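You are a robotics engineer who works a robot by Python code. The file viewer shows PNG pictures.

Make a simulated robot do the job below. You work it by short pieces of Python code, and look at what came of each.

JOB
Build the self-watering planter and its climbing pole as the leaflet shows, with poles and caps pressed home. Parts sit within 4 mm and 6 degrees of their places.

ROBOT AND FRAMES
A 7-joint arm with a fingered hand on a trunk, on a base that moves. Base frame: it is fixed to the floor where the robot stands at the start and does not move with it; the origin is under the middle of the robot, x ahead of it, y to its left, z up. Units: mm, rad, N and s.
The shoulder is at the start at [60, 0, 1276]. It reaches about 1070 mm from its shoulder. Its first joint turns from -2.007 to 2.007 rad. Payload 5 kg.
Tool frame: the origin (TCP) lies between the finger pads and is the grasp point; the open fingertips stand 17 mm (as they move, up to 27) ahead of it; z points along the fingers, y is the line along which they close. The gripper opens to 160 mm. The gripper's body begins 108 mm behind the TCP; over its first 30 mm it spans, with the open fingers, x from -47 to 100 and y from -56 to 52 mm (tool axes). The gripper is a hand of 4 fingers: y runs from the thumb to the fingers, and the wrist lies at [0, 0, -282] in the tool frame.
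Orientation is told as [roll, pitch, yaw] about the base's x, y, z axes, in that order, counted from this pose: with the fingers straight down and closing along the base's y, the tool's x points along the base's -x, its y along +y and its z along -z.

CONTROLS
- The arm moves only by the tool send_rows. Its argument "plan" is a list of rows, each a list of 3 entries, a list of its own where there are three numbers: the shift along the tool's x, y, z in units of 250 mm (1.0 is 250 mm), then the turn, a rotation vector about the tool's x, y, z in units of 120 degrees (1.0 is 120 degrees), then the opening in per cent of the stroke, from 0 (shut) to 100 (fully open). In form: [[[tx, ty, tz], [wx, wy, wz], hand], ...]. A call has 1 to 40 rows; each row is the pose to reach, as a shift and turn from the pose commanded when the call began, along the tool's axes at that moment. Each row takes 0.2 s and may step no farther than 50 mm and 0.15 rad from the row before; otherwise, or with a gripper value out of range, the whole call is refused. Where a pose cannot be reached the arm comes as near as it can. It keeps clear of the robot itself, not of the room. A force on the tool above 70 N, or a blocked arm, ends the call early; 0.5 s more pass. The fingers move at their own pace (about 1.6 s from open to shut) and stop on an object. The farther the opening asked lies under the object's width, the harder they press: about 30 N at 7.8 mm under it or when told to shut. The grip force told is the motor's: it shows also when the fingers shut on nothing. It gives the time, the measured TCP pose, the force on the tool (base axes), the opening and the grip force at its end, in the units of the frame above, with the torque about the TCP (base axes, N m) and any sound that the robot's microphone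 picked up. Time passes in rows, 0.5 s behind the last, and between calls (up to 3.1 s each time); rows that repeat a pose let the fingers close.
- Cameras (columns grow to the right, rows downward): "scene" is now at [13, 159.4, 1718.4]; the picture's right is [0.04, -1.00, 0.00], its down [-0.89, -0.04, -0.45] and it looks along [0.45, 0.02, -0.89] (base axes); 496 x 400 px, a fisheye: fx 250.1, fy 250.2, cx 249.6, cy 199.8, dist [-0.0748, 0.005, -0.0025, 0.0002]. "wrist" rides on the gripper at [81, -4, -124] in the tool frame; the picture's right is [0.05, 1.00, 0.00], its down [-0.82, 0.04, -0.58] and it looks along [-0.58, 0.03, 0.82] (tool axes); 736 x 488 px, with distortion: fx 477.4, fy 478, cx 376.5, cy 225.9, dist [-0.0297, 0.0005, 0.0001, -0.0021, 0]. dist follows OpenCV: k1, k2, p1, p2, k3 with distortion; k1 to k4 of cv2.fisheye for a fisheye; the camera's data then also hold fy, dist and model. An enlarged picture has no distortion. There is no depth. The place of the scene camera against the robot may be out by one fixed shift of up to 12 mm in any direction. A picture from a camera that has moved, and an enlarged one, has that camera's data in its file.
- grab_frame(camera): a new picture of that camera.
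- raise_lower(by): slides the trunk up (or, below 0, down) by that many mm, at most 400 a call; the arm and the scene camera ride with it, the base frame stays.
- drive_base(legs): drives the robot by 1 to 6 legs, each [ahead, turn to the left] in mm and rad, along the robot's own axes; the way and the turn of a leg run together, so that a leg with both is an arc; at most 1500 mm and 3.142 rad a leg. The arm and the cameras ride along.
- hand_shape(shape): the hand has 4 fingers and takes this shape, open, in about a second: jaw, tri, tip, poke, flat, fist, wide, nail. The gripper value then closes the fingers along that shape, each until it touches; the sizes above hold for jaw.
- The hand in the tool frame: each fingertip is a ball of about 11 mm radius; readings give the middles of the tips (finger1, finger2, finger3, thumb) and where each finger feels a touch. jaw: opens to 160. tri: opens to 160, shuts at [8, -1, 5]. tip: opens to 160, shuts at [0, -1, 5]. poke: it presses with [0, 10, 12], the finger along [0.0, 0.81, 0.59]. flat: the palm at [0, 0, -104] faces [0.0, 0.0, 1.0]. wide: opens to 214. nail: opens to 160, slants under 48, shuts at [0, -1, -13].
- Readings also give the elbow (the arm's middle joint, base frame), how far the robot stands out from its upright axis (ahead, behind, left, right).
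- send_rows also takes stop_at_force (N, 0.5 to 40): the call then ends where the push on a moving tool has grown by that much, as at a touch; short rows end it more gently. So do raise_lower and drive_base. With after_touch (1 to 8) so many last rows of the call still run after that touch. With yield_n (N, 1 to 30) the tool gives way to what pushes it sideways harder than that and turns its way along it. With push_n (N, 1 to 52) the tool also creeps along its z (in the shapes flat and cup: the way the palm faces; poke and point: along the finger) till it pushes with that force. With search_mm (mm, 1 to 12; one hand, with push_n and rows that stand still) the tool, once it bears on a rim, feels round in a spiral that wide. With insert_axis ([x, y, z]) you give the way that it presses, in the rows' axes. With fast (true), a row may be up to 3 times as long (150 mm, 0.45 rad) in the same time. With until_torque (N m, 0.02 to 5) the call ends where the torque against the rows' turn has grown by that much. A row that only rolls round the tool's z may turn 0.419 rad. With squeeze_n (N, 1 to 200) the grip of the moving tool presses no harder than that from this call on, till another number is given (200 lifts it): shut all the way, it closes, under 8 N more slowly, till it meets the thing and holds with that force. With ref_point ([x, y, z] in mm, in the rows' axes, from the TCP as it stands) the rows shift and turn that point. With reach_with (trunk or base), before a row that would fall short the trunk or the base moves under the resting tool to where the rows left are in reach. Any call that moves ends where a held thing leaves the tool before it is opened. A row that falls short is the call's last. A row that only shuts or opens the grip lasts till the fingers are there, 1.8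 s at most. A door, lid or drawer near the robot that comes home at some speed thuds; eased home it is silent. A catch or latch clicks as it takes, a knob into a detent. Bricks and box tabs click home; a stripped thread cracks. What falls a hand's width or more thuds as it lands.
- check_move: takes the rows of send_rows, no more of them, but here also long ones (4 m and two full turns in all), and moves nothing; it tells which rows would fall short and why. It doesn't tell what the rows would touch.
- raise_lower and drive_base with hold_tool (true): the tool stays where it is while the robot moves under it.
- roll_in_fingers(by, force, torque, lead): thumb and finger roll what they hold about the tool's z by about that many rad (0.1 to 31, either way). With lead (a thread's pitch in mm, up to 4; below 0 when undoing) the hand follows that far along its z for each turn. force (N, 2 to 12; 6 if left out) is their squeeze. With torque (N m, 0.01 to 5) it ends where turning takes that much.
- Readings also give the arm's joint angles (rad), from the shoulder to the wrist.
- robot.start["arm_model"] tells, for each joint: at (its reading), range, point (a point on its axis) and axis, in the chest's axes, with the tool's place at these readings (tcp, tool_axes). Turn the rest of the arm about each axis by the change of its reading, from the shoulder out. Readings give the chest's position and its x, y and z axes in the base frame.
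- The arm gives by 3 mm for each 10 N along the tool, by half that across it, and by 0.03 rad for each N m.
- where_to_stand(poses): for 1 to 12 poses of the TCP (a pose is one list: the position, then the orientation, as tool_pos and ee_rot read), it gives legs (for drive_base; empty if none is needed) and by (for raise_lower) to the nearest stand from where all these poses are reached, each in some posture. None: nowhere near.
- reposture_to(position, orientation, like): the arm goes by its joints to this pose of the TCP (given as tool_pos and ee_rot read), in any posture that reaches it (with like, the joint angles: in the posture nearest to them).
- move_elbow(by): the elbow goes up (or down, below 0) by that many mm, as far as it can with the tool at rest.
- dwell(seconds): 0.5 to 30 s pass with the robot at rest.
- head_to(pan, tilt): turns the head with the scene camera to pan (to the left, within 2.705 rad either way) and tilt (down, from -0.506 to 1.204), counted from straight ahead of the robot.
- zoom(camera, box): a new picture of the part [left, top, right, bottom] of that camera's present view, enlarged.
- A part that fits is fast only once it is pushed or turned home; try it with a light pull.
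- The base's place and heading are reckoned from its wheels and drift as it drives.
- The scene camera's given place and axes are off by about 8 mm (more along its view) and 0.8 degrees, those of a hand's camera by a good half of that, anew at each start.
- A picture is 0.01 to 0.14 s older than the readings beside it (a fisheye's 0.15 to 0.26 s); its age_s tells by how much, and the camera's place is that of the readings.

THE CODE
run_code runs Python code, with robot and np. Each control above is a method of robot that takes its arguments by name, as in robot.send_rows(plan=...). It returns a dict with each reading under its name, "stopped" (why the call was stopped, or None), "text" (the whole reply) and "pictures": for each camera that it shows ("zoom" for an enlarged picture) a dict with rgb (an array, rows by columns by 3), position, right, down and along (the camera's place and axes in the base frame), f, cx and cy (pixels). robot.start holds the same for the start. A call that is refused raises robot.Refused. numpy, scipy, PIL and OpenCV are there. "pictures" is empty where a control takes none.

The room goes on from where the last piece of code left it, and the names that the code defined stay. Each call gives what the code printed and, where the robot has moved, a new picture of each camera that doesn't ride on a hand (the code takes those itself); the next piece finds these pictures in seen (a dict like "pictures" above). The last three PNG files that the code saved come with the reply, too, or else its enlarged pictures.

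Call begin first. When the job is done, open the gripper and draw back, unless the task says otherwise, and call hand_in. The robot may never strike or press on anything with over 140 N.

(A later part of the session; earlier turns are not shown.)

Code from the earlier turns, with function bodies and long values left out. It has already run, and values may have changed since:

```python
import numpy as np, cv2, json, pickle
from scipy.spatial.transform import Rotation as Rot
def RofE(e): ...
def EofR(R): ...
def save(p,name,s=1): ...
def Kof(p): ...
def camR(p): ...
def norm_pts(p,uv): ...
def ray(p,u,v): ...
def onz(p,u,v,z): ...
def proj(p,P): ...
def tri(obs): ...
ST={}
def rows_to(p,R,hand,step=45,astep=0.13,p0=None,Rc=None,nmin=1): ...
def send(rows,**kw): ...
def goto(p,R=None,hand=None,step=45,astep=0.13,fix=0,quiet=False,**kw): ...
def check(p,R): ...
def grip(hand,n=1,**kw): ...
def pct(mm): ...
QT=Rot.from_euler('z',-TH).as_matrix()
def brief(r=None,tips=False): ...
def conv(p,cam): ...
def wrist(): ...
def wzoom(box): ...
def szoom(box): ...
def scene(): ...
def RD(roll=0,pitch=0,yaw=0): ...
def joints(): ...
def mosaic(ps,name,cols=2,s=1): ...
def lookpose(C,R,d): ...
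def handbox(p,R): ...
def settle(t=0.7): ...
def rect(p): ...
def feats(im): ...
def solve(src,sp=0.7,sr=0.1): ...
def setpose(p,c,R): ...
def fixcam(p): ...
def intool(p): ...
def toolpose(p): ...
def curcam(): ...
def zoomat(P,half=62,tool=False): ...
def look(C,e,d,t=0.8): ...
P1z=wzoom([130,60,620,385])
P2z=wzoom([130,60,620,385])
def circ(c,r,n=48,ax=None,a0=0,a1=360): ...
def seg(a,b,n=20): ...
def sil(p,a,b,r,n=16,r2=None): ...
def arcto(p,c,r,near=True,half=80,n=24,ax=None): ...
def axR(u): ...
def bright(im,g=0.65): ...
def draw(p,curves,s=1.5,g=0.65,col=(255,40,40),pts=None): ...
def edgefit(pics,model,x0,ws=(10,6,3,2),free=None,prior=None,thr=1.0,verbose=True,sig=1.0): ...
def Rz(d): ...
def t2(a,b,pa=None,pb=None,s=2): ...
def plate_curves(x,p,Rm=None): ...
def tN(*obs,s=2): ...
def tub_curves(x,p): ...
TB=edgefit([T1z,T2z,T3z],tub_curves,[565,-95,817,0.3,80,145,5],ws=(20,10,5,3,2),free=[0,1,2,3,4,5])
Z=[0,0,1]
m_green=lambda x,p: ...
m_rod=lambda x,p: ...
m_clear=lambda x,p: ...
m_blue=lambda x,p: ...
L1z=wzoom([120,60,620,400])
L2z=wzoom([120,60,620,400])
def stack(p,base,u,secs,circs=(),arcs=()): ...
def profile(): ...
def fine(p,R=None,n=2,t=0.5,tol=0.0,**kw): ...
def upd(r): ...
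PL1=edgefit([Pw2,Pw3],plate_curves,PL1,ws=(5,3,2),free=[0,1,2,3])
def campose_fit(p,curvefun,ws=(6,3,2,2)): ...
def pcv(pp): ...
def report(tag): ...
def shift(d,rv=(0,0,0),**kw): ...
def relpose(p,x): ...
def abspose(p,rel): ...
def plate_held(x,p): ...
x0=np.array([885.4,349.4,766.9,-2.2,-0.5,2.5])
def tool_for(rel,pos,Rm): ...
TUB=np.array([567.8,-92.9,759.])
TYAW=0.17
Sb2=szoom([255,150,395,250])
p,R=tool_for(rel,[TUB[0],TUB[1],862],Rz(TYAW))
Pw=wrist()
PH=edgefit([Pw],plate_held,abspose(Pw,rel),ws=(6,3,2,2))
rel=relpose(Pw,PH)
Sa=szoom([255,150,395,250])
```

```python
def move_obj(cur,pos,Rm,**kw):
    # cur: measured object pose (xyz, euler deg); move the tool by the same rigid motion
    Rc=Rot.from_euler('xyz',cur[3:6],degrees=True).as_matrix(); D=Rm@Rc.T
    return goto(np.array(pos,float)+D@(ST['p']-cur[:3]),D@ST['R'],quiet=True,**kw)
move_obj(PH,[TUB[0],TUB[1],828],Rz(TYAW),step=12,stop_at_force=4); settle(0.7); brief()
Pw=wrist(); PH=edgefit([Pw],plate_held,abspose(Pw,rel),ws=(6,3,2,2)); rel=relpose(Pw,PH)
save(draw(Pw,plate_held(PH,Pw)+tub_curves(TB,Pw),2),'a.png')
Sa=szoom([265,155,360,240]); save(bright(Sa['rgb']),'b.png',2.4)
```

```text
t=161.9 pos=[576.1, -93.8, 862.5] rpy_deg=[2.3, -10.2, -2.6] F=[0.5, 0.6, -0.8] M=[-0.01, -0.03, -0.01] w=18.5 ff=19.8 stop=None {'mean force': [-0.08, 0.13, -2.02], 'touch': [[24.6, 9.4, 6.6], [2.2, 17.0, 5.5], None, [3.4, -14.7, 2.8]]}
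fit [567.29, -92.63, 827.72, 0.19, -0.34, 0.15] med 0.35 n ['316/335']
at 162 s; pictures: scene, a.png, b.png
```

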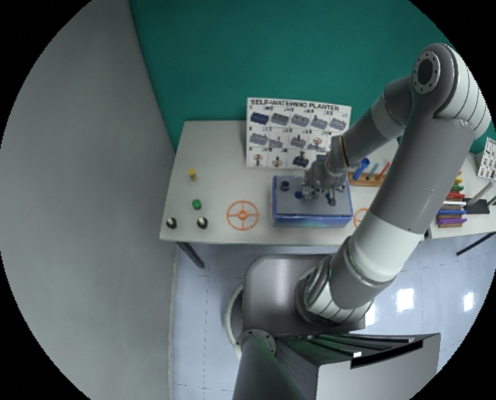

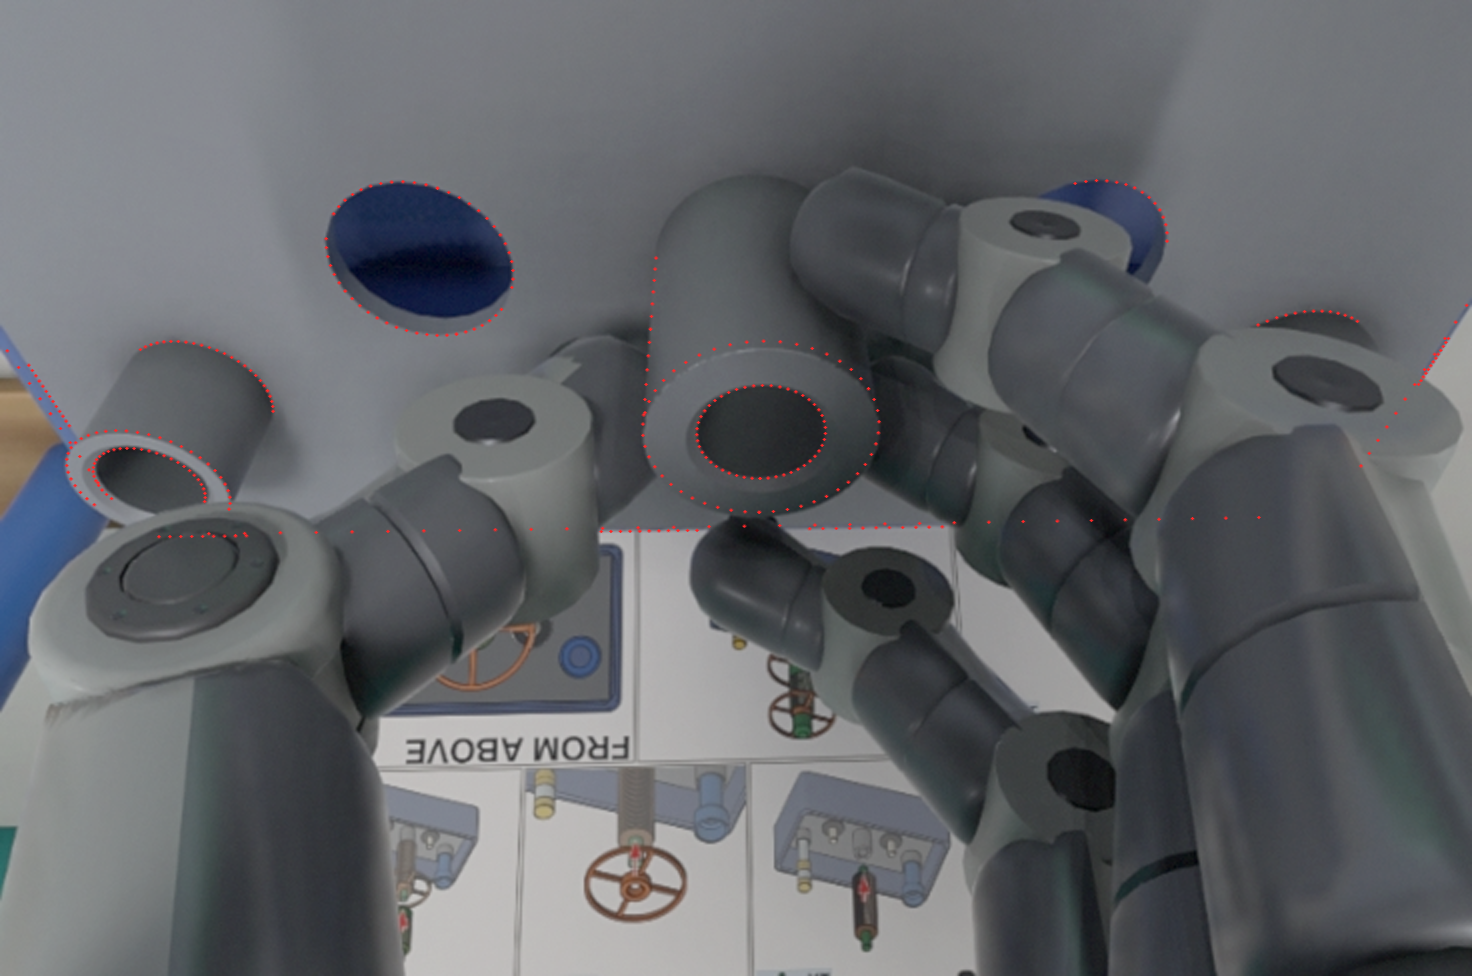

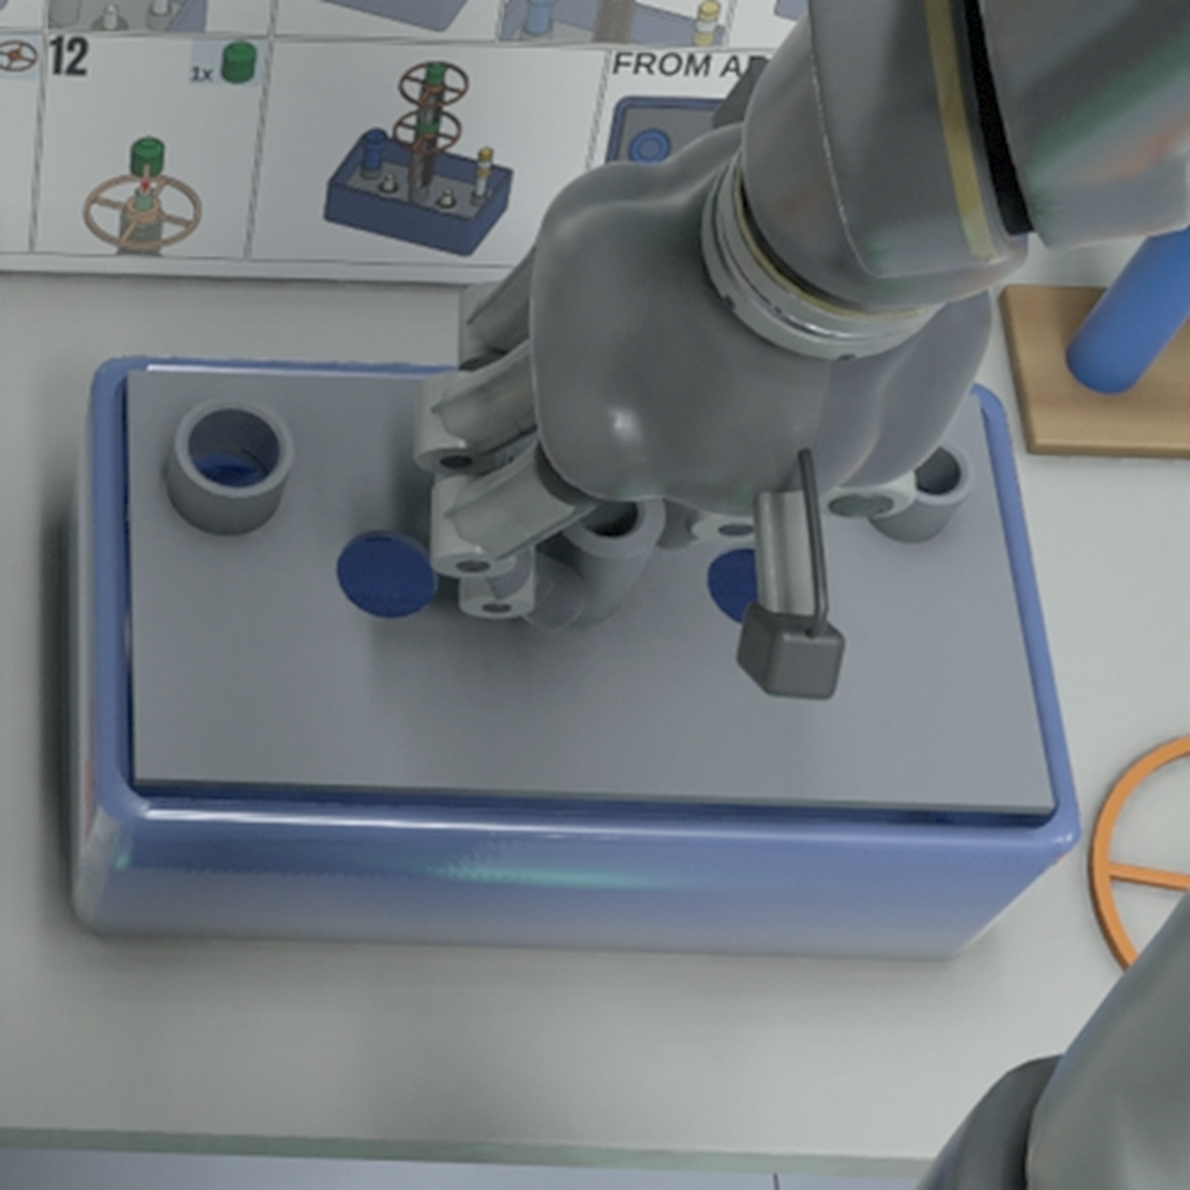

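```python
r=move_obj(PH,[TUB[0],TUB[1],800],Rz(TYAW),step=5,stop_at_force=3); brief(); settle(0.7); brief()
Pw=wrist(); PH=edgefit([Pw],plate_held,abspose(Pw,rel),ws=(6,3,2,2)); rel=relpose(Pw,PH)
if not r['stopped']:
    r=move_obj(PH,[TUB[0],TUB[1],759],Rz(TYAW),step=4,stop_at_force=3); brief(); settle(0.7); brief()
    Pw=wrist(); PH=edgefit([Pw],plate_held,abspose(Pw,rel),ws=(6,3,2,2)); rel=relpose(Pw,PH)
save(draw(Pw,plate_held(PH,Pw)+tub_curves(TB,Pw),2),'a.png')
Sa=szoom([265,155,360,240]); save(bright(Sa['rgb']),'b.png',2)
```

```text
t=163.5 pos=[575.9, -94.2, 834.8] rpy_deg=[1.7, -10.1, -2.5] F=[1.3, 0.2, -2.3] M=[0.04, -0.01, 0.02] w=18.5 ff=20.3 stop=None {'touch': [[24.7, 9.2, 7.3], [2.7, 16.6, 4.7], None, [2.8, -15.1, 3.7]], "joints allow a turn about the tool's z of": [6.283, -2.443]}
t=164.2 pos=[576.0, -94.0, 835.1] rpy_deg=[1.7, -10.2, -2.5] F=[0.5, -0.2, -2.2] M=[-0.01, 0.01, -0.02] w=18.5 ff=20.2 stop=None {'mean force': [-0.11, -0.04, -1.8], 'touch': [[24.9, 8.7, 7.0], [2.3, 15.9, 4.5], None, [3.0, -14.4, 2.8]]}
fit [568.14, -93.2, 800.77, -0.42, -0.25, 0.11] med 0.32 n ['311/335']
t=166.9 pos=[578.0, -95.0, 799.5] rpy_deg=[2.0, -9.7, -2.5] F=[-0.7, -0.7, -0.7] M=[-0.01, -0.04, -0.02] w=18.8 ff=19.6 stop=stopped in row 11: the force on the tool changed by as much as was asked; the commanded pose now lies on the row's line, as far along as the tool got {'touch': [[24.7, 8.8, 6.0], [1.9, 16.1, 4.9], None, [3.0, -14.6, 2.9]], "joints allow a turn about the tool's z of": [6.283, -4.014], 'stopped in row 11': "the force on the tool changed by as much as was asked; the commanded pose now lies on the row's line, as far along as the tool got"}
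t=166.9 pos=[578.0, -95.0, 799.5] rpy_deg=[2.0, -9.7, -2.5] F=[-0.7, -0.7, -0.7] M=[-0.01, -0.04, -0.02] w=18.8 ff=19.6 stop=stopped in row 11: the force on the tool changed by as much as was asked; the commanded pose now lies on the row's line, as far along as the tool got {'touch': [[24.7, 8.8, 6.0], [1.9, 16.1, 4.9], None, [3.0, -14.6, 2.9]], "joints allow a turn about the tool's z of": [6.283, -4.014], 'stopped in row 11': "the force on the tool changed by as much as was asked; the commanded pose now lies on the row's line, as far along as the tool got"}
t=167.6 pos=[577.9, -94.9, 799.5] rpy_deg=[1.9, -9.9, -2.5] F=[-0.6, 0.5, -0.7] M=[-0.02, -0.0, -0.02] w=18.8 ff=19.9 stop=None {'mean force': [-0.07, -0.09, -1.29], 'touch': [[25.3, 8.9, 6.2], [2.2, 15.6, 5.1], None, [2.9, -15.5, 2.8]]}
fit [569.47, -94.15, 765.4, -0.07, -0.31, 0.23] med 0.36 n ['319/335']
at 168 s; pictures: scene, a.png, b.png
```

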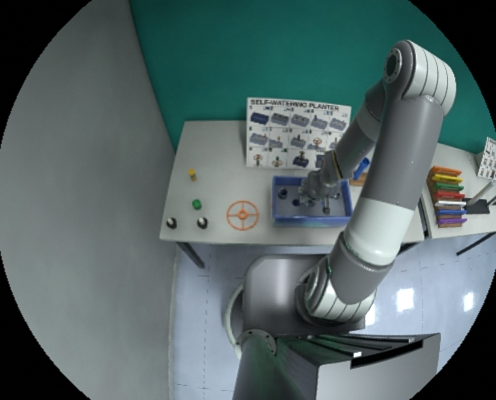

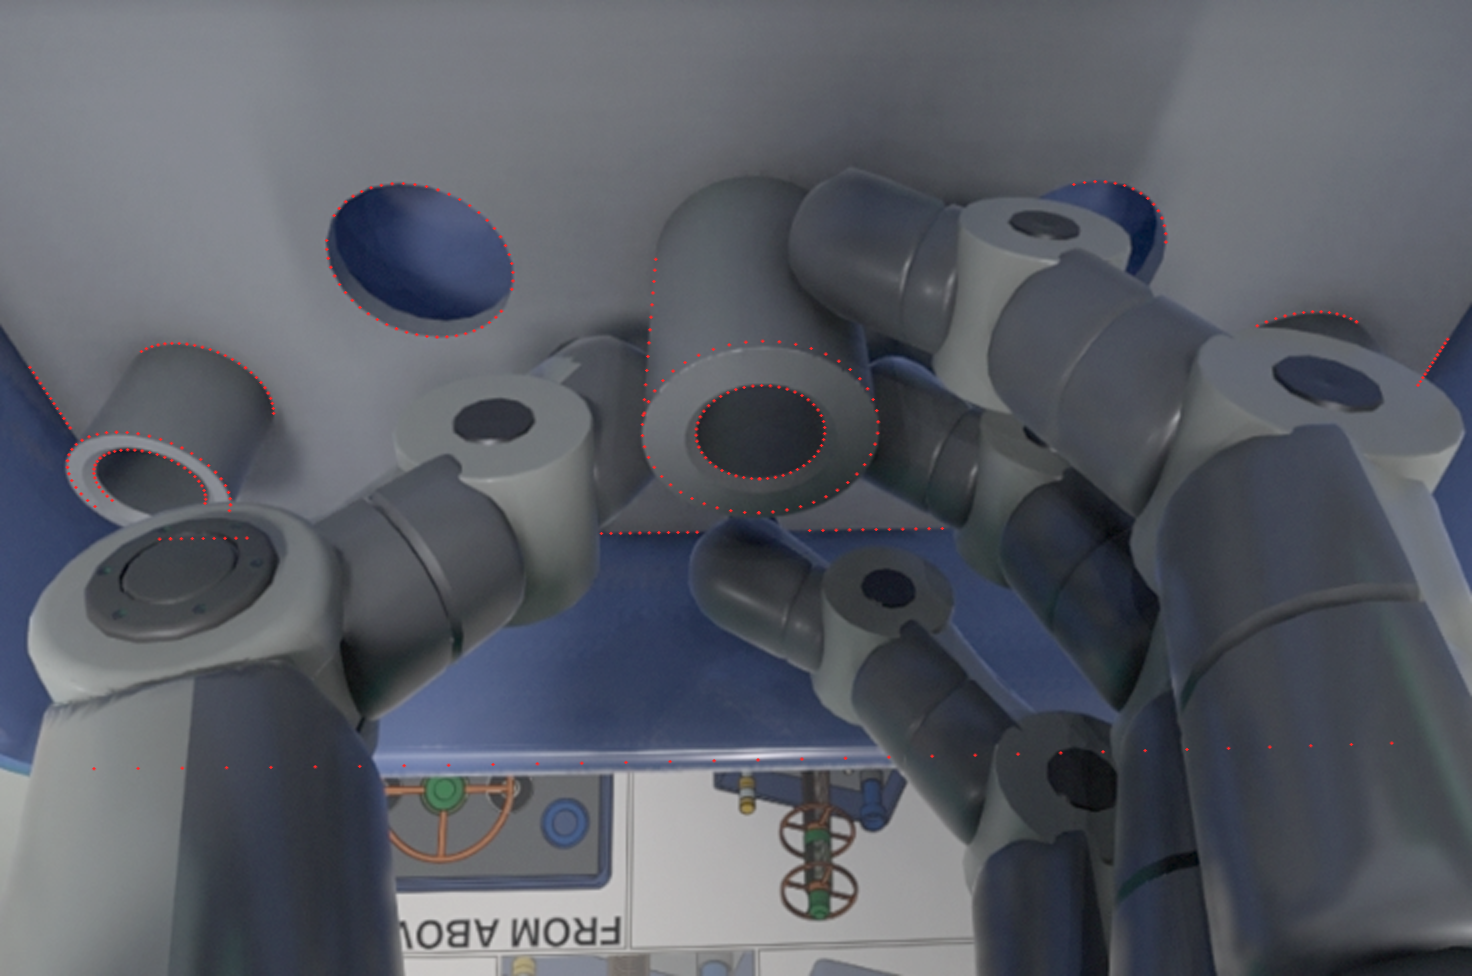

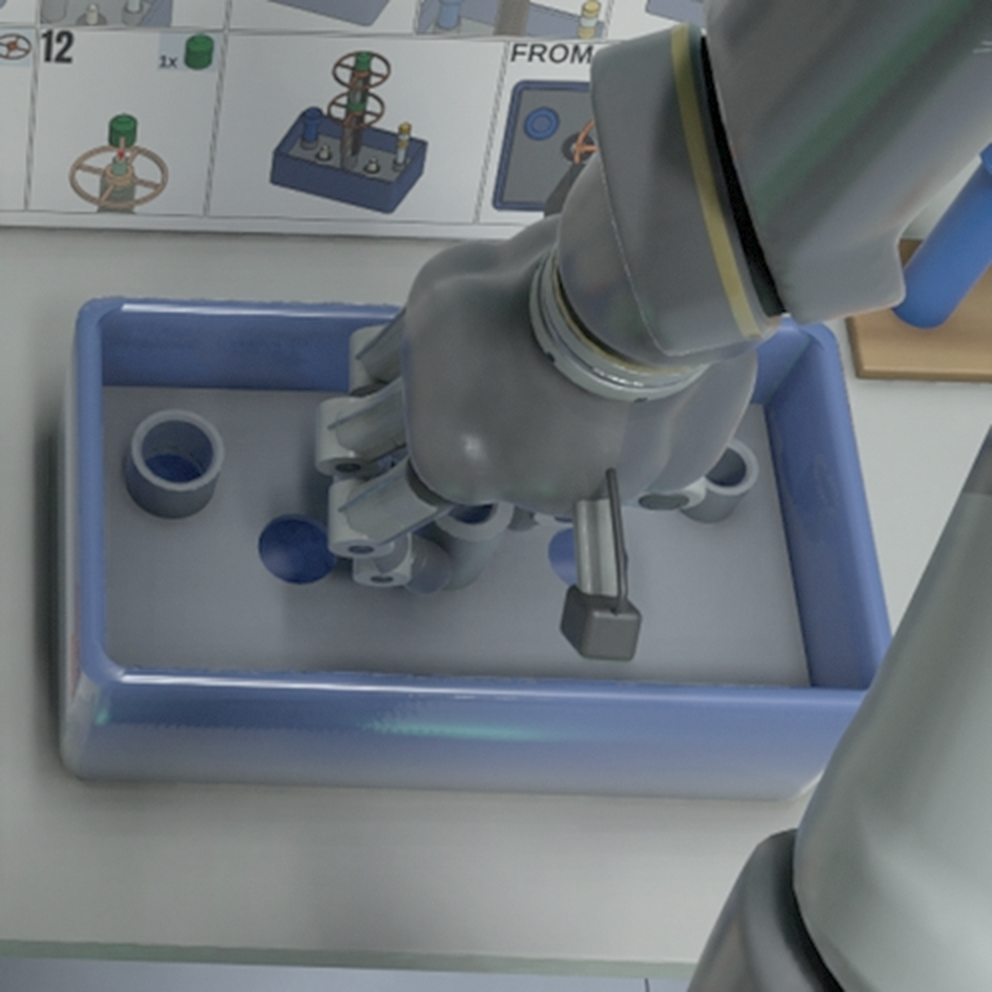

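```python
def brief(r=None,tips=False):
    r=r or ST['r']
    F=QT@np.array(r['mean force']) if 'mean force' in r else ST['F']
    s=f"t={r['time_s']} pos={ST['p'].round(1).tolist()} rpy={np.degrees(EofR(ST['R'])).round(1).tolist()} F={F.round(1).tolist()} M={ST['M'].round(2).tolist()} w={r['width']} ff={r['finger_force']} stop={r['stopped']}"
    known={'mean force','stopped','text','time_s','tool_pos','ee_rot','force','moment','width','finger_force','shape','fingertips','joint angles','elbow','trunk travel left (down, up)','robot x, y, heading','stands out','chest position','chest axes','head pan, tilt','pictures',"joints allow a turn about the tool's z of"}
    ex={k:v for k,v in r.items() if k not in known and not k.startswith('stopped') and (tips or k!='touch')}
    if tips: s+=f" tips={r['fingertips']}"
    print(s,ex if ex else '')
for i in range(2):
    shift([-0.4,0.3,-1.2]); settle(0.6); brief()
Pw=wrist(); PH=edgefit([Pw],plate_held,abspose(Pw,rel),ws=(6,3,2,2)); rel=relpose(Pw,PH)
```

```text
t=168.7 pos=[576.8, -93.7, 800.1] rpy=[1.9, -9.9, -2.5] F=[0.5, -0.6, -0.3] M=[-0.0, 0.02, -0.01] w=18.8 ff=19.6 stop=None 
t=169.6 pos=[576.8, -93.7, 799.9] rpy=[1.9, -9.9, -2.5] F=[-0.1, 0.1, 2.9] M=[-0.03, -0.0, -0.04] w=18.9 ff=19.7 stop=None 
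fit [568.79, -93.08, 765.0, -0.11, -0.39, 0.31] med 0.32 n ['317/335']
at 170 s; pictures: scene
```

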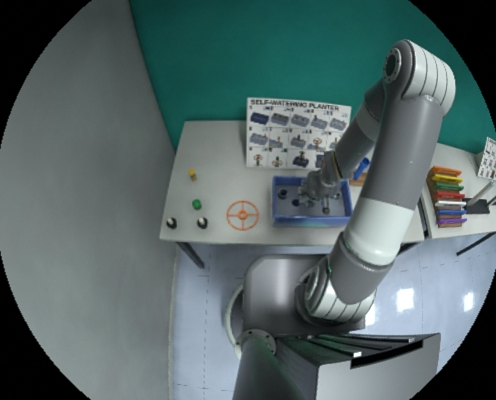

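```python
shift([0,0,1]); grip(pct(60),n=2); shift([0,0,100],step=20); brief()
Q1=look([568,-93,770],(0,35,0),400); Q1z=wzoom([160,100,590,385])
Q2=look([568,-93,770],(0,0,0),300); Q2z=wzoom([80,40,660,424]); joints()
PT=PL1.copy(); PT[:4]=[568.3,-93,764.5,0.25]
def pc2(x,p): return plate_curves(x,p)[4:]
PT=edgefit([Q1z,Q2z],pc2,PT,ws=(5,3,2),free=[0,1,2,3,6,7,8,9,10,11,12,13,14,15,16,17,18,19,20])
TB2=edgefit([Q1z,Q2z],tub_curves,TB,ws=(5,3,2),free=[0,1,2,3])
mosaic([draw(p,pc2(PT,p)+tub_curves(TB2,p),1.6) for p in (Q1z,Q2z)],'a.png',1)
```

```text
t=171.6 pos=[575.9, -93.1, 800.6] rpy=[2.1, -9.9, -2.5] F=[-0.2, 0.0, 0.6] M=[-0.0, -0.04, -0.02] w=59.6 ff=0.0 stop=None tips=[[29.5, 40.9, 5.6], [-0.2, 40.2, 5.9], [-30.3, 40.0, 5.6], [0.2, -42.7, 4.0]] 
t=173.3 pos=[576.6, -92.2, 899.1] rpy=[2.1, -9.9, -2.5] F=[0.1, 0.4, 1.2] M=[0.02, 0.03, 0.02] w=59.7 ff=0.1 stop=None 
box [ 468. -207.  977.] [ 698.    0. 1216.]
t=175.9 pos=[561.6, -101.0, 1023.9] rpy=[0.2, 35.3, 0.2] F=[0.1, -0.1, -0.2] M=[0.01, -0.03, 0.02] w=59.7 ff=0.0 stop=None 
box [ 376. -204.  871.] [ 526.    3. 1058.]
t=178.2 pos=[480.6, -99.8, 893.2] rpy=[0.1, 1.1, 0.1] F=[-0.1, -0.2, -0.1] M=[0.0, 0.0, 0.01] w=59.7 ff=0.1 stop=None 
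q [0.592, 0.19, 0.414, 2.562, -0.319, 0.497, -1.707] elbow [ 292.  -92. 1521.] chest [ 133.9  -44.8 1147.7]
fit [567.96, -92.38, 765.42, 0.35, 73.0, 138.64, 57.87, 15.65, 43.99, 16.82, 9.18, 30.27, -108.33, 25.26, 13.43, 9.99, 30.42, 106.59, 24.71, 16.98, 14.84] med 0.42 n ['284/394', '315/394']
fit [567.62, -92.85, 814.29, -0.05, 80.43, 145.82, 5.0] med 0.6 n ['90/124', '93/124']
at 178 s; pictures: scene, a.png
```

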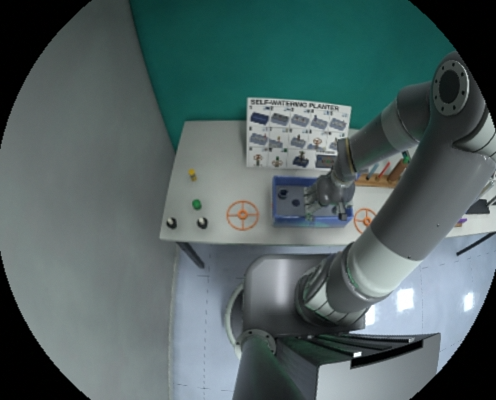

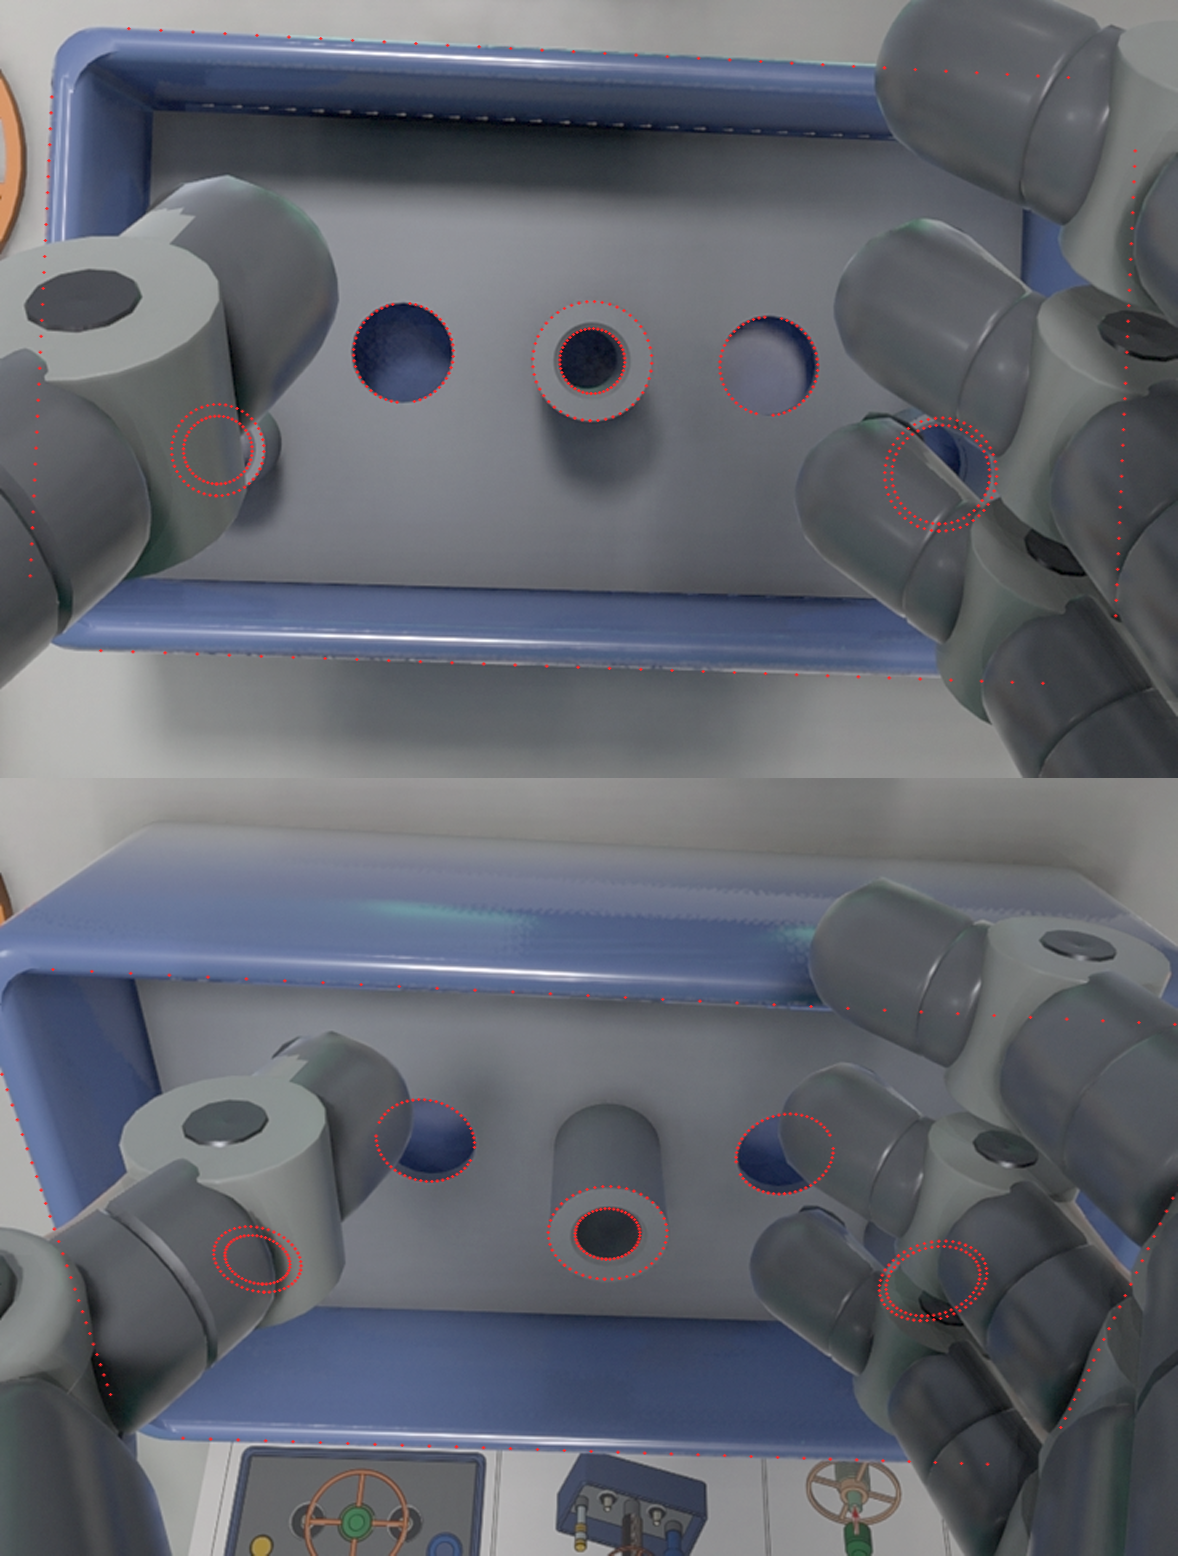

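```python
PT=PL1.copy(); PT[:4]=[568.0,-92.7,765.2,0.3]
m_wick=lambda x,p: stack(p,[x[0],x[1],0],Z,[(x[3]+2,x[5]-3,x[6])],arcs=[(x[3],x[4],False),(x[3]-x[8],x[4],True),(x[3],x[6],True)]+([(x[7],x[2],True)] if p is L2z else []))
XW2=edgefit([L1z,L2z],m_wick,[480.5,311.1,15,749.5,20,779.4,8.5,721,2],ws=(5,3,2))
XW1=edgefit([L1z,L2z],m_wick,[473,433.1,15,749.5,20,779.4,8.5,721,2],ws=(5,3,2))
m_gcap=lambda x,p: stack(p,[x[0],x[1],0],Z,[(x[2]+1,x[3]-1,x[4])],arcs=[(x[3],x[4],False),(x[2],x[4],True)])
XGC=edgefit([L1z,L2z],m_gcap,[561,344.7,720.5,750,17],ws=(5,3,2))
XYC=edgefit([P2z,L2z,P1z],m_gcap,[689.4,379.5,720.5,772,12.5],ws=(5,3,2))
save(draw(L2z,m_wick(XW2,L2z)+m_wick(XW1,L2z)+m_gcap(XGC,L2z)+m_gcap(XYC,L2z),2),'a.png')
MID=np.array([0,-1,4.8])
def gpose(P,yaw,cx=0,roll=3.5,pitch=0):
    R=RD(roll,pitch,yaw); return np.array(P,float)-R@(MID+[cx,0,0]),R
goto([520,-60,930],RD(),quiet=True)
goto([500,300,930],RD(),hand=pct(45),quiet=True)
p,R=gpose([XW2[0],XW2[1],770],0); goto(p+[0,0,60],R,step=30); settle(); joints()
Pw=wrist(); save(draw(Pw,m_wick(XW2,Pw),1.5),'b.png')
for yw,hy in ((80,-34.6),(100,-150.8)):
    p,R=gpose([568,hy,850],yw); print(check(p,R)[:300])
```

```text
fit [480.47, 310.95, 14.84, 751.54, 20.87, 799.53, 8.01, 722.37, 1.89] med 0.15 n ['87/87', '90/106']
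fit [473.07, 432.61, 14.79, 752.0, 20.61, 793.04, 8.04, 722.14, 2.73] med 0.16 n ['83/87', '93/106']
fit [560.83, 344.82, 720.48, 750.17, 16.8] med 0.13 n ['68/68', '67/68']
fit [689.96, 378.83, 720.01, 777.12, 12.05] med 0.39 n ['68/68', '50/68', '25/68']
t=182.8 pos=[481.1, 312.5, 835.8] rpy=[3.8, -0.2, 0.2] F=[0.1, -0.0, -0.4] M=[-0.0, -0.04, 0.01] w=44.8 ff=0.1 stop=None 
q [-0.456, 0.613, 0.469, 2.142, -0.667, 0.51, -0.375] elbow [ 415.   85. 1445.] chest [ 133.8  -44.7 1147.7]
every row is in reach
fingertips at the last pose, as now bent (base frame): [[522.0, 111.0, 851.0], [518.0, 141.0, 850.0], [512.0, 170.0, 851.0], [585.0, 150.0, 849.0]]
every row is in reach
fingertips at the last pose, as now bent (base frame): [[572.0, -7.0, 851.0], [558.0, 19.0, 850.0], [543.0, 45.0, 851.0], [618.0, 51.0, 848.0]]
at 183 s; pictures: scene, a.png, b.png
```

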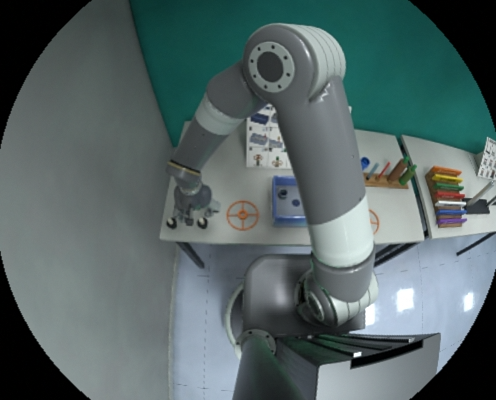

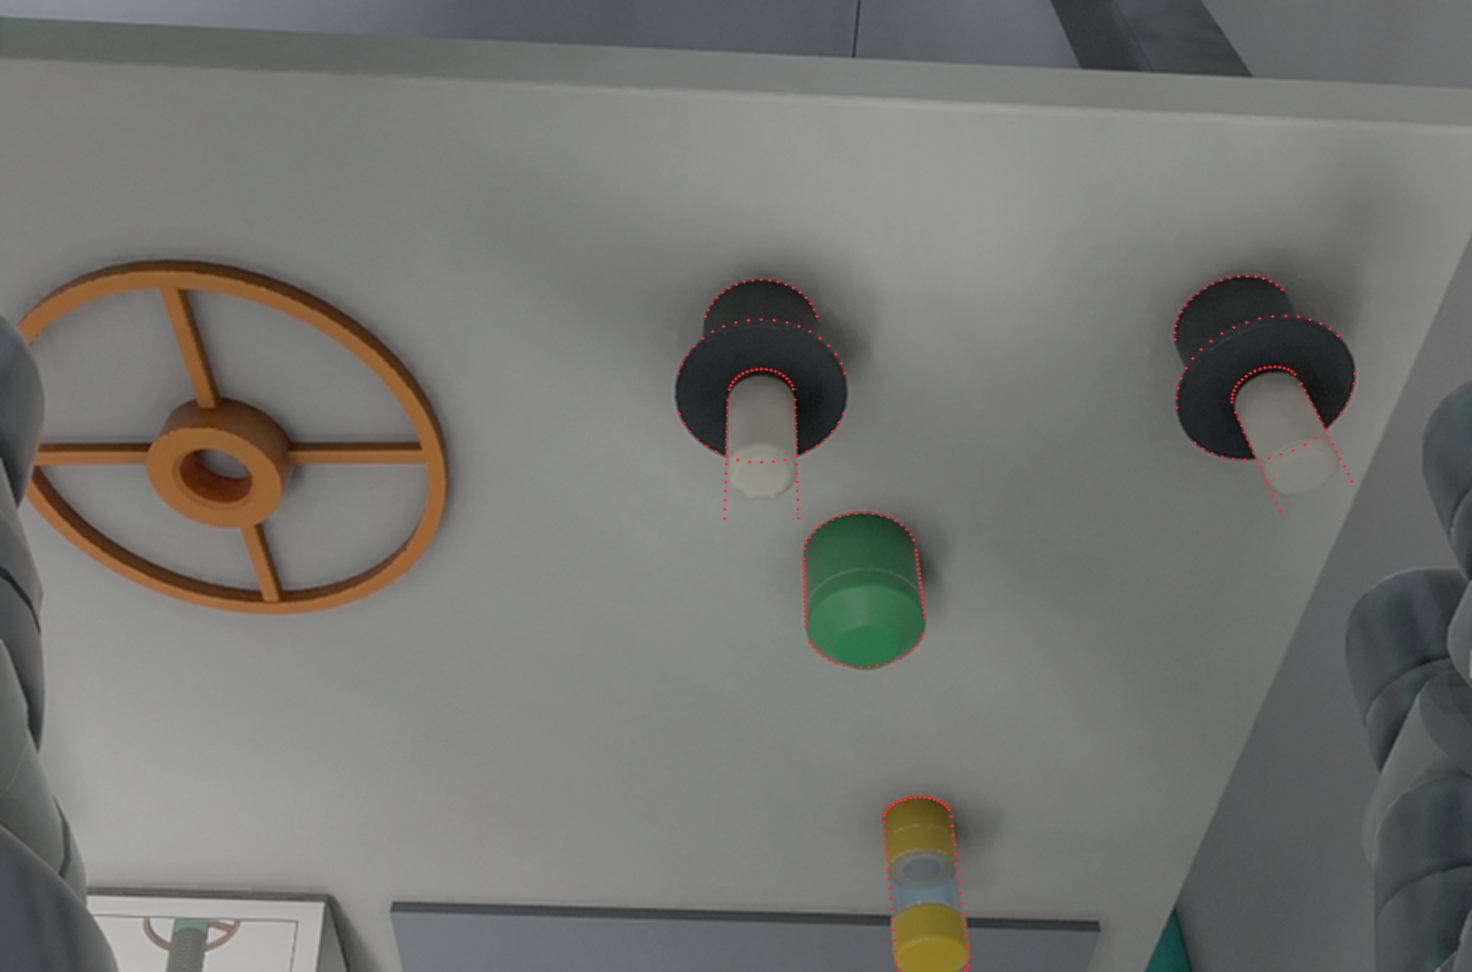

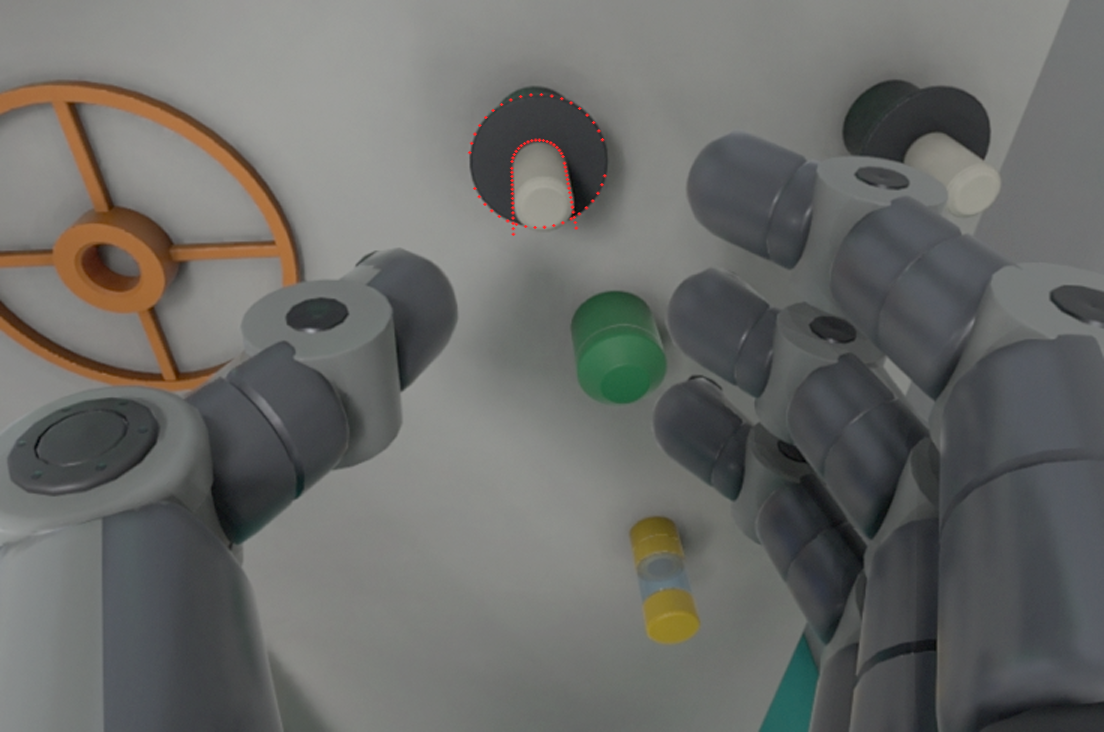

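```python
TZ=720.2
def axis(x): 
    u=np.array([np.tan(np.radians(x[3])),np.tan(np.radians(x[4])),1]); return u/np.linalg.norm(u)
def mk(secs=(),circs=(),arcs=()):
    return lambda x,p: stack(p,x[:3],axis(x),secs,circs,arcs)
def wick_g(x,p): return stack(p,[x[0],x[1],TZ],Z,[(33,55,8)],arcs=[(x[2],x[4],False),(x[3],x[4],True),(x[5],8,False)])
xg=edgefit([L1z,L2z,Pw],wick_g,[480.5,311,31,29,20.8,57.5],ws=(3,2))
WICK=mk([(33,55,8)],arcs=[(xg[2],xg[4],False),(xg[3],xg[4],True),(xg[5],8,False)])
def approach(model,x,zg,yaw,cx=0,roll=3.5,pitch=0,dz=0,half=75,free=(0,1),ws=(8,4,2,2),zc=None,**kw):
    # refit the standing part in the present view and move so the pinch centre is dz above its grasp point
    z=zoomat([x[0],x[1],zg-10 if zc is None else zc],half)
    x=edgefit([z],model,x,ws=ws,free=list(free))
    tp,tR=toolpose(z); p,R=gpose(np.array(x[:3])+axis(x)*(zg-x[2])+[0,0,dz],yaw,cx,roll,pitch)
    print(' tool err',(p-tp).round(1),'part in tool',(tR.T@(np.array(x[:3])+axis(x)*(zg-x[2])-tp)).round(1))
    D=R@tR.T
    r=goto(ST['p']+p-tp,D@ST['R'],quiet=True,**kw); settle(0.5); brief()
    return x,z
xw=np.array([xg[0],xg[1],TZ,0,0])
xw,z1=approach(WICK,xw,770,0,stop_at_force=3,step=10)
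xw,z2=approach(WICK,xw,770,0)
z3=zoomat([xw[0],xw[1],760],110); edgefit([z3],WICK,xw,ws=(8,4,2),free=[0,1]); print(toolpose(z3)[0]+toolpose(z3)[1]@MID)
mosaic([draw(z,WICK(xw,z),1) for z in (z1,z2,z3)],'a.png',2)
```

```text
fit [480.39, 311.08, 31.02, 29.53, 20.95, 58.81] med 0.32 n ['87/87', '86/87', '85/87']
fit [480.6, 311.47, 720.2, 0.0, 0.0] med 0.73 n ['85/87']
 tool err [ -0.9  -0.8 -60.9] part in tool [ 1.3 -5.9 65.5]
t=186.8 pos=[481.6, 312.1, 776.1] rpy=[3.5, 0.1, 0.2] F=[-0.2, -0.1, 0.1] M=[-0.01, -0.02, 0.0] w=44.8 ff=0.1 stop=None 
fit [480.78, 311.03, 720.2, 0.0, 0.0] med 0.72 n ['75/87']
 tool err [ 0.   0.2 -1.2] part in tool [-0.  -0.9  6. ]
t=187.9 pos=[481.2, 312.2, 774.7] rpy=[3.5, 0.1, -0.3] F=[0.1, -0.2, 0.2] M=[0.02, -0.04, 0.0] w=44.8 ff=0.1 stop=None 
fit [481.06, 311.78, 720.2, 0.0, 0.0] med 0.72 n ['79/87']
[481.28 311.31 769.6 ]
at 188 s; pictures: scene, a.png
```

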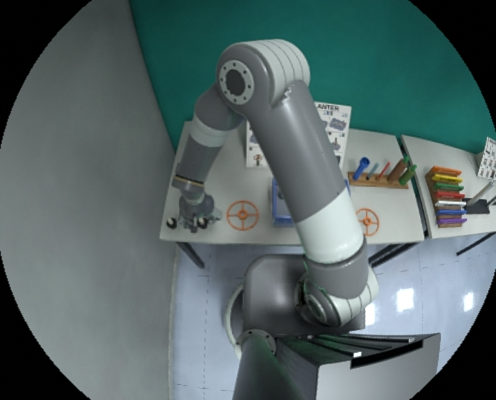

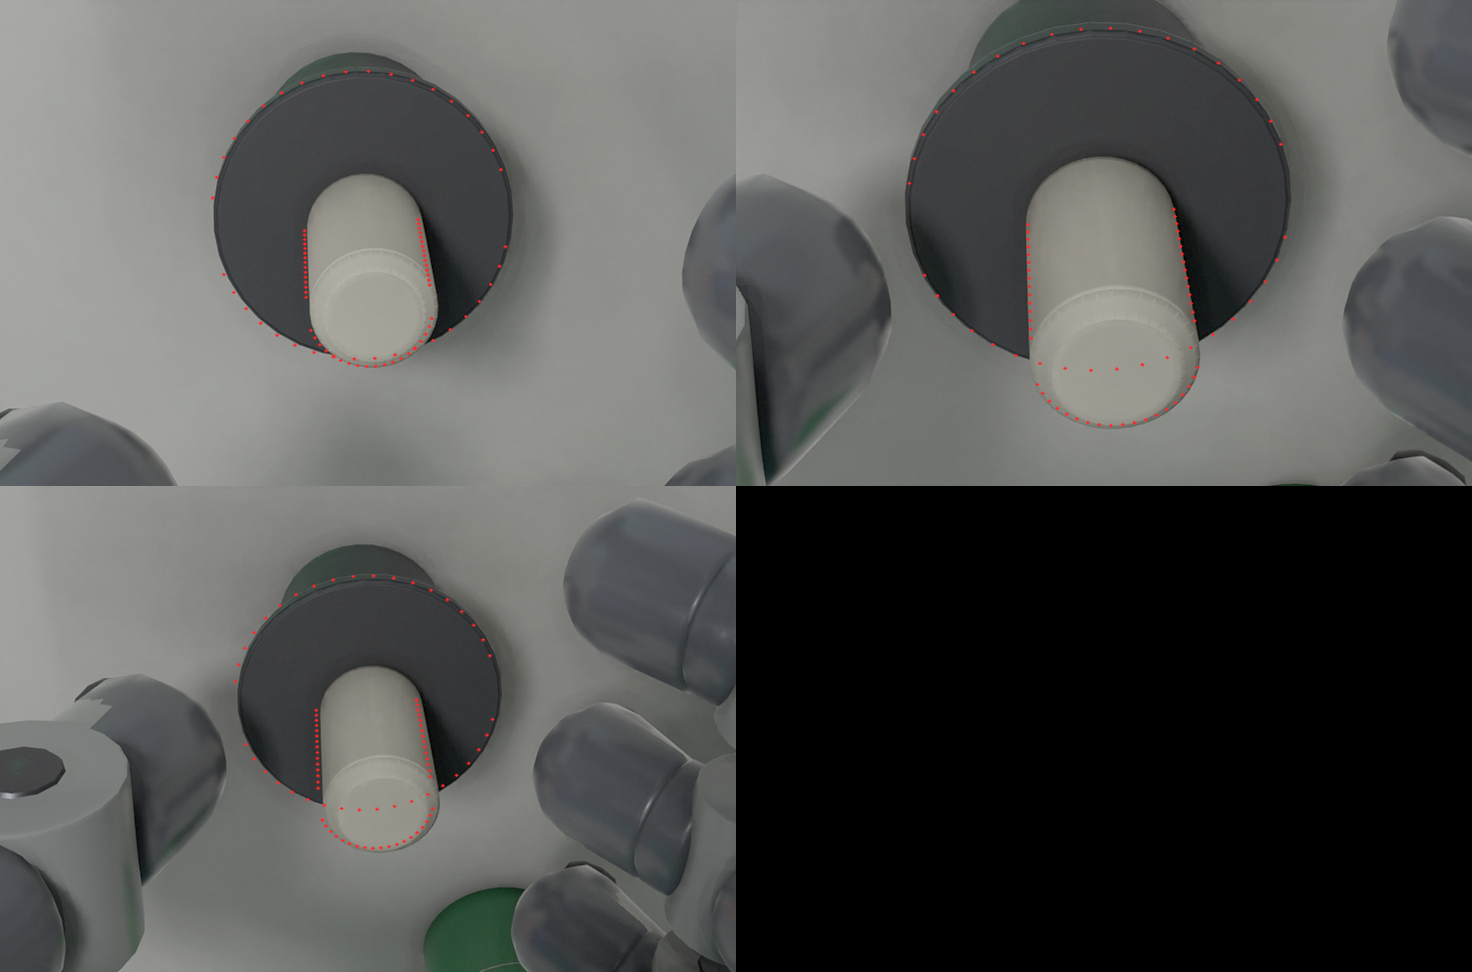

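```python
grip(pct(24)); grip(pct(8),n=3,squeeze_n=12); settle(0.5); brief(tips=True)
xw=np.array([480.9,311.4,TZ,0,0])
shift([0,0,25],step=8); settle(0.7); brief(tips=True)
def held(model,x,half=110,zc=40,ws=(10,6,3,2,2),free=(0,1,2,3,4),sz=1.5,st=4.):
    x0=np.array(x,float)
    z=zoomat(x0[:3]+axis(x0)*zc,half)
    x=edgefit([z],model,x0,ws=ws,free=list(free),prior=lambda y:np.r_[(y[2]-x0[2])/sz,(y[3:5]-x0[3:5])/st])
    return x,z
def torel(z,x):
    tp,tR=toolpose(z); return tR.T@(x[:3]-tp),tR.T@axis(x)
def fromrel(rel,tp=None,tR=None):
    tp=ST['p'] if tp is None else tp; tR=ST['R'] if tR is None else tR
    u=tR@rel[1]; return np.r_[tp+tR@rel[0],np.degrees(np.arctan2(u[0],u[2])),np.degrees(np.arctan2(u[1],u[2]))]
xh,z=held(WICK,xw+[0,0,25,0,0]); rel=torel(z,xh); print(rel)
save(draw(z,WICK(xh,z),1.6),'a.png')
```

```text
t=189.1 pos=[481.3, 312.2, 774.7] rpy=[3.5, 0.1, -0.3] F=[0.1, 0.0, -0.2] M=[0.01, 0.01, 0.0] w=24.1 ff=0.1 stop=None tips=[[29.6, 21.7, 6.1], [-0.3, 21.9, 5.3], [-30.3, 22.6, 5.3], [0.0, -24.4, 3.9]] 
t=190.8 pos=[481.3, 312.2, 774.8] rpy=[3.5, 0.1, -0.3] F=[-0.1, 0.1, 0.2] M=[-0.03, -0.0, 0.01] w=12.2 ff=11.4 stop=None tips=[[30.1, 11.2, 4.8], [0.6, 18.1, 7.1], [-30.0, 13.1, 3.7], [0.0, -15.8, 2.6]] {'touch': [None, [-0.3, 10.6, 4.2], None, [0.3, -4.8, 5.3]]}
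t=191.3 pos=[481.3, 312.2, 774.8] rpy=[3.5, 0.1, -0.3] F=[-0.2, -0.2, 0.2] M=[0.03, 0.0, 0.01] w=12.3 ff=12.2 stop=None tips=[[30.1, 11.2, 4.8], [0.6, 18.1, 7.1], [-30.6, 12.3, 4.0], [0.0, -15.8, 2.6]] {'touch': [None, [-0.1, 11.4, 3.9], None, [0.3, -5.6, 5.3]]}
t=193.2 pos=[481.8, 311.9, 799.6] rpy=[3.5, 0.1, -0.3] F=[-0.0, -0.1, 0.1] M=[-0.03, 0.05, -0.01] w=11.2 ff=12.4 stop=None tips=[[30.1, 10.5, 5.2], [0.4, 18.1, 5.8], [-29.6, 11.0, 4.1], [0.0, -15.8, 2.6]] {'touch': [None, [0.1, 10.1, 5.1], None, [-0.1, -6.0, 5.6]]}
fit [481.3, 309.25, 745.86, 0.43, 5.26] med 0.55 n ['52/87']
(array([-0.23, -5.46, 53.63]), array([-0.  ,  0.15, -0.99]))
at 193 s; pictures: scene, a.png
```

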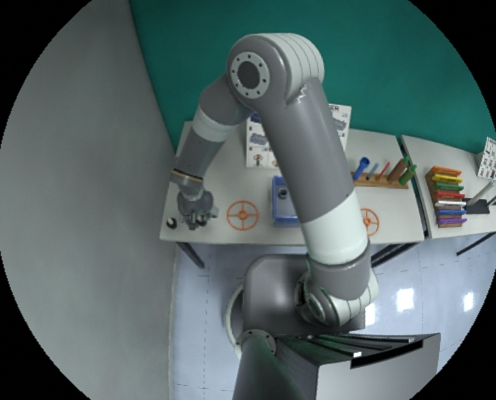

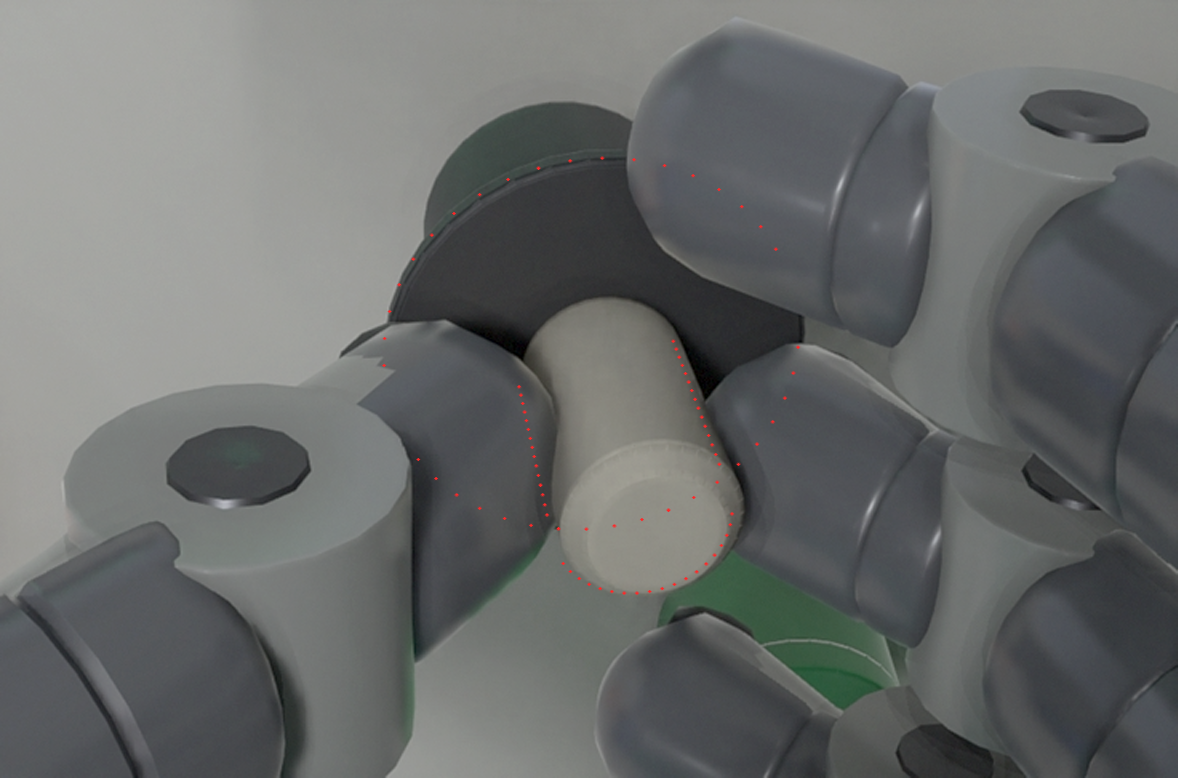

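```python
def wick_g2(x,p): return stack(p,[x[0],x[1],x[2]],Z,[(33,55,8)],arcs=[(31,20.95,False),(29.5,20.95,True),(58.8,8,False),(x[3],8,True),(x[4],14.9,True)])
g2=edgefit([z3],wick_g2,[481.06,311.78,TZ,30,1.5],ws=(6,3,2),free=[0,1,3,4])
def arcs_at(p,x,lst):
    u=axis(x);A=axR(u); out=[]
    v=A.T@(p['position']-np.array(x[:3])); a=np.degrees(np.arctan2(v[1],v[0]))
    for z_,r_,a0,a1 in lst: out.append(circ(np.array(x[:3])+u*z_,r_,max(6,int(abs(a1-a0)/6)),A,a+a0,a+a1))
    return out
def WICKH(x,p):
    return arcs_at(p,x,[(g2[4],14.9,-80,15),(29.5,20.95,-80,0),(g2[3],8,-70,70),(58.8,8,95,265)])+sil(p,np.array(x[:3])+axis(x)*32,np.array(x[:3])+axis(x)*42,8,8)[:1]
xh2=edgefit([z],WICKH,xh+[0,-1,0,0,2],ws=(14,8,4,2,2),prior=lambda y:np.r_[(y[2]-745.5)/1.5])
rel=torel(z,xh2); print(rel)
mosaic([draw(z3,wick_g2(g2,z3),1),draw(z,WICKH(xh2,z),1)],'a.png',2)
```

```text
fit [481.06, 311.75, 720.2, 33.21, 0.39] med 0.53 n ['115/125']
fit [480.63, 309.24, 748.08, -0.57, 5.78] med 0.27 n ['82/92']
(array([ 0.45, -5.33, 51.41]), array([ 0.01,  0.16, -0.99]))
at 193 s; pictures: a.png
```

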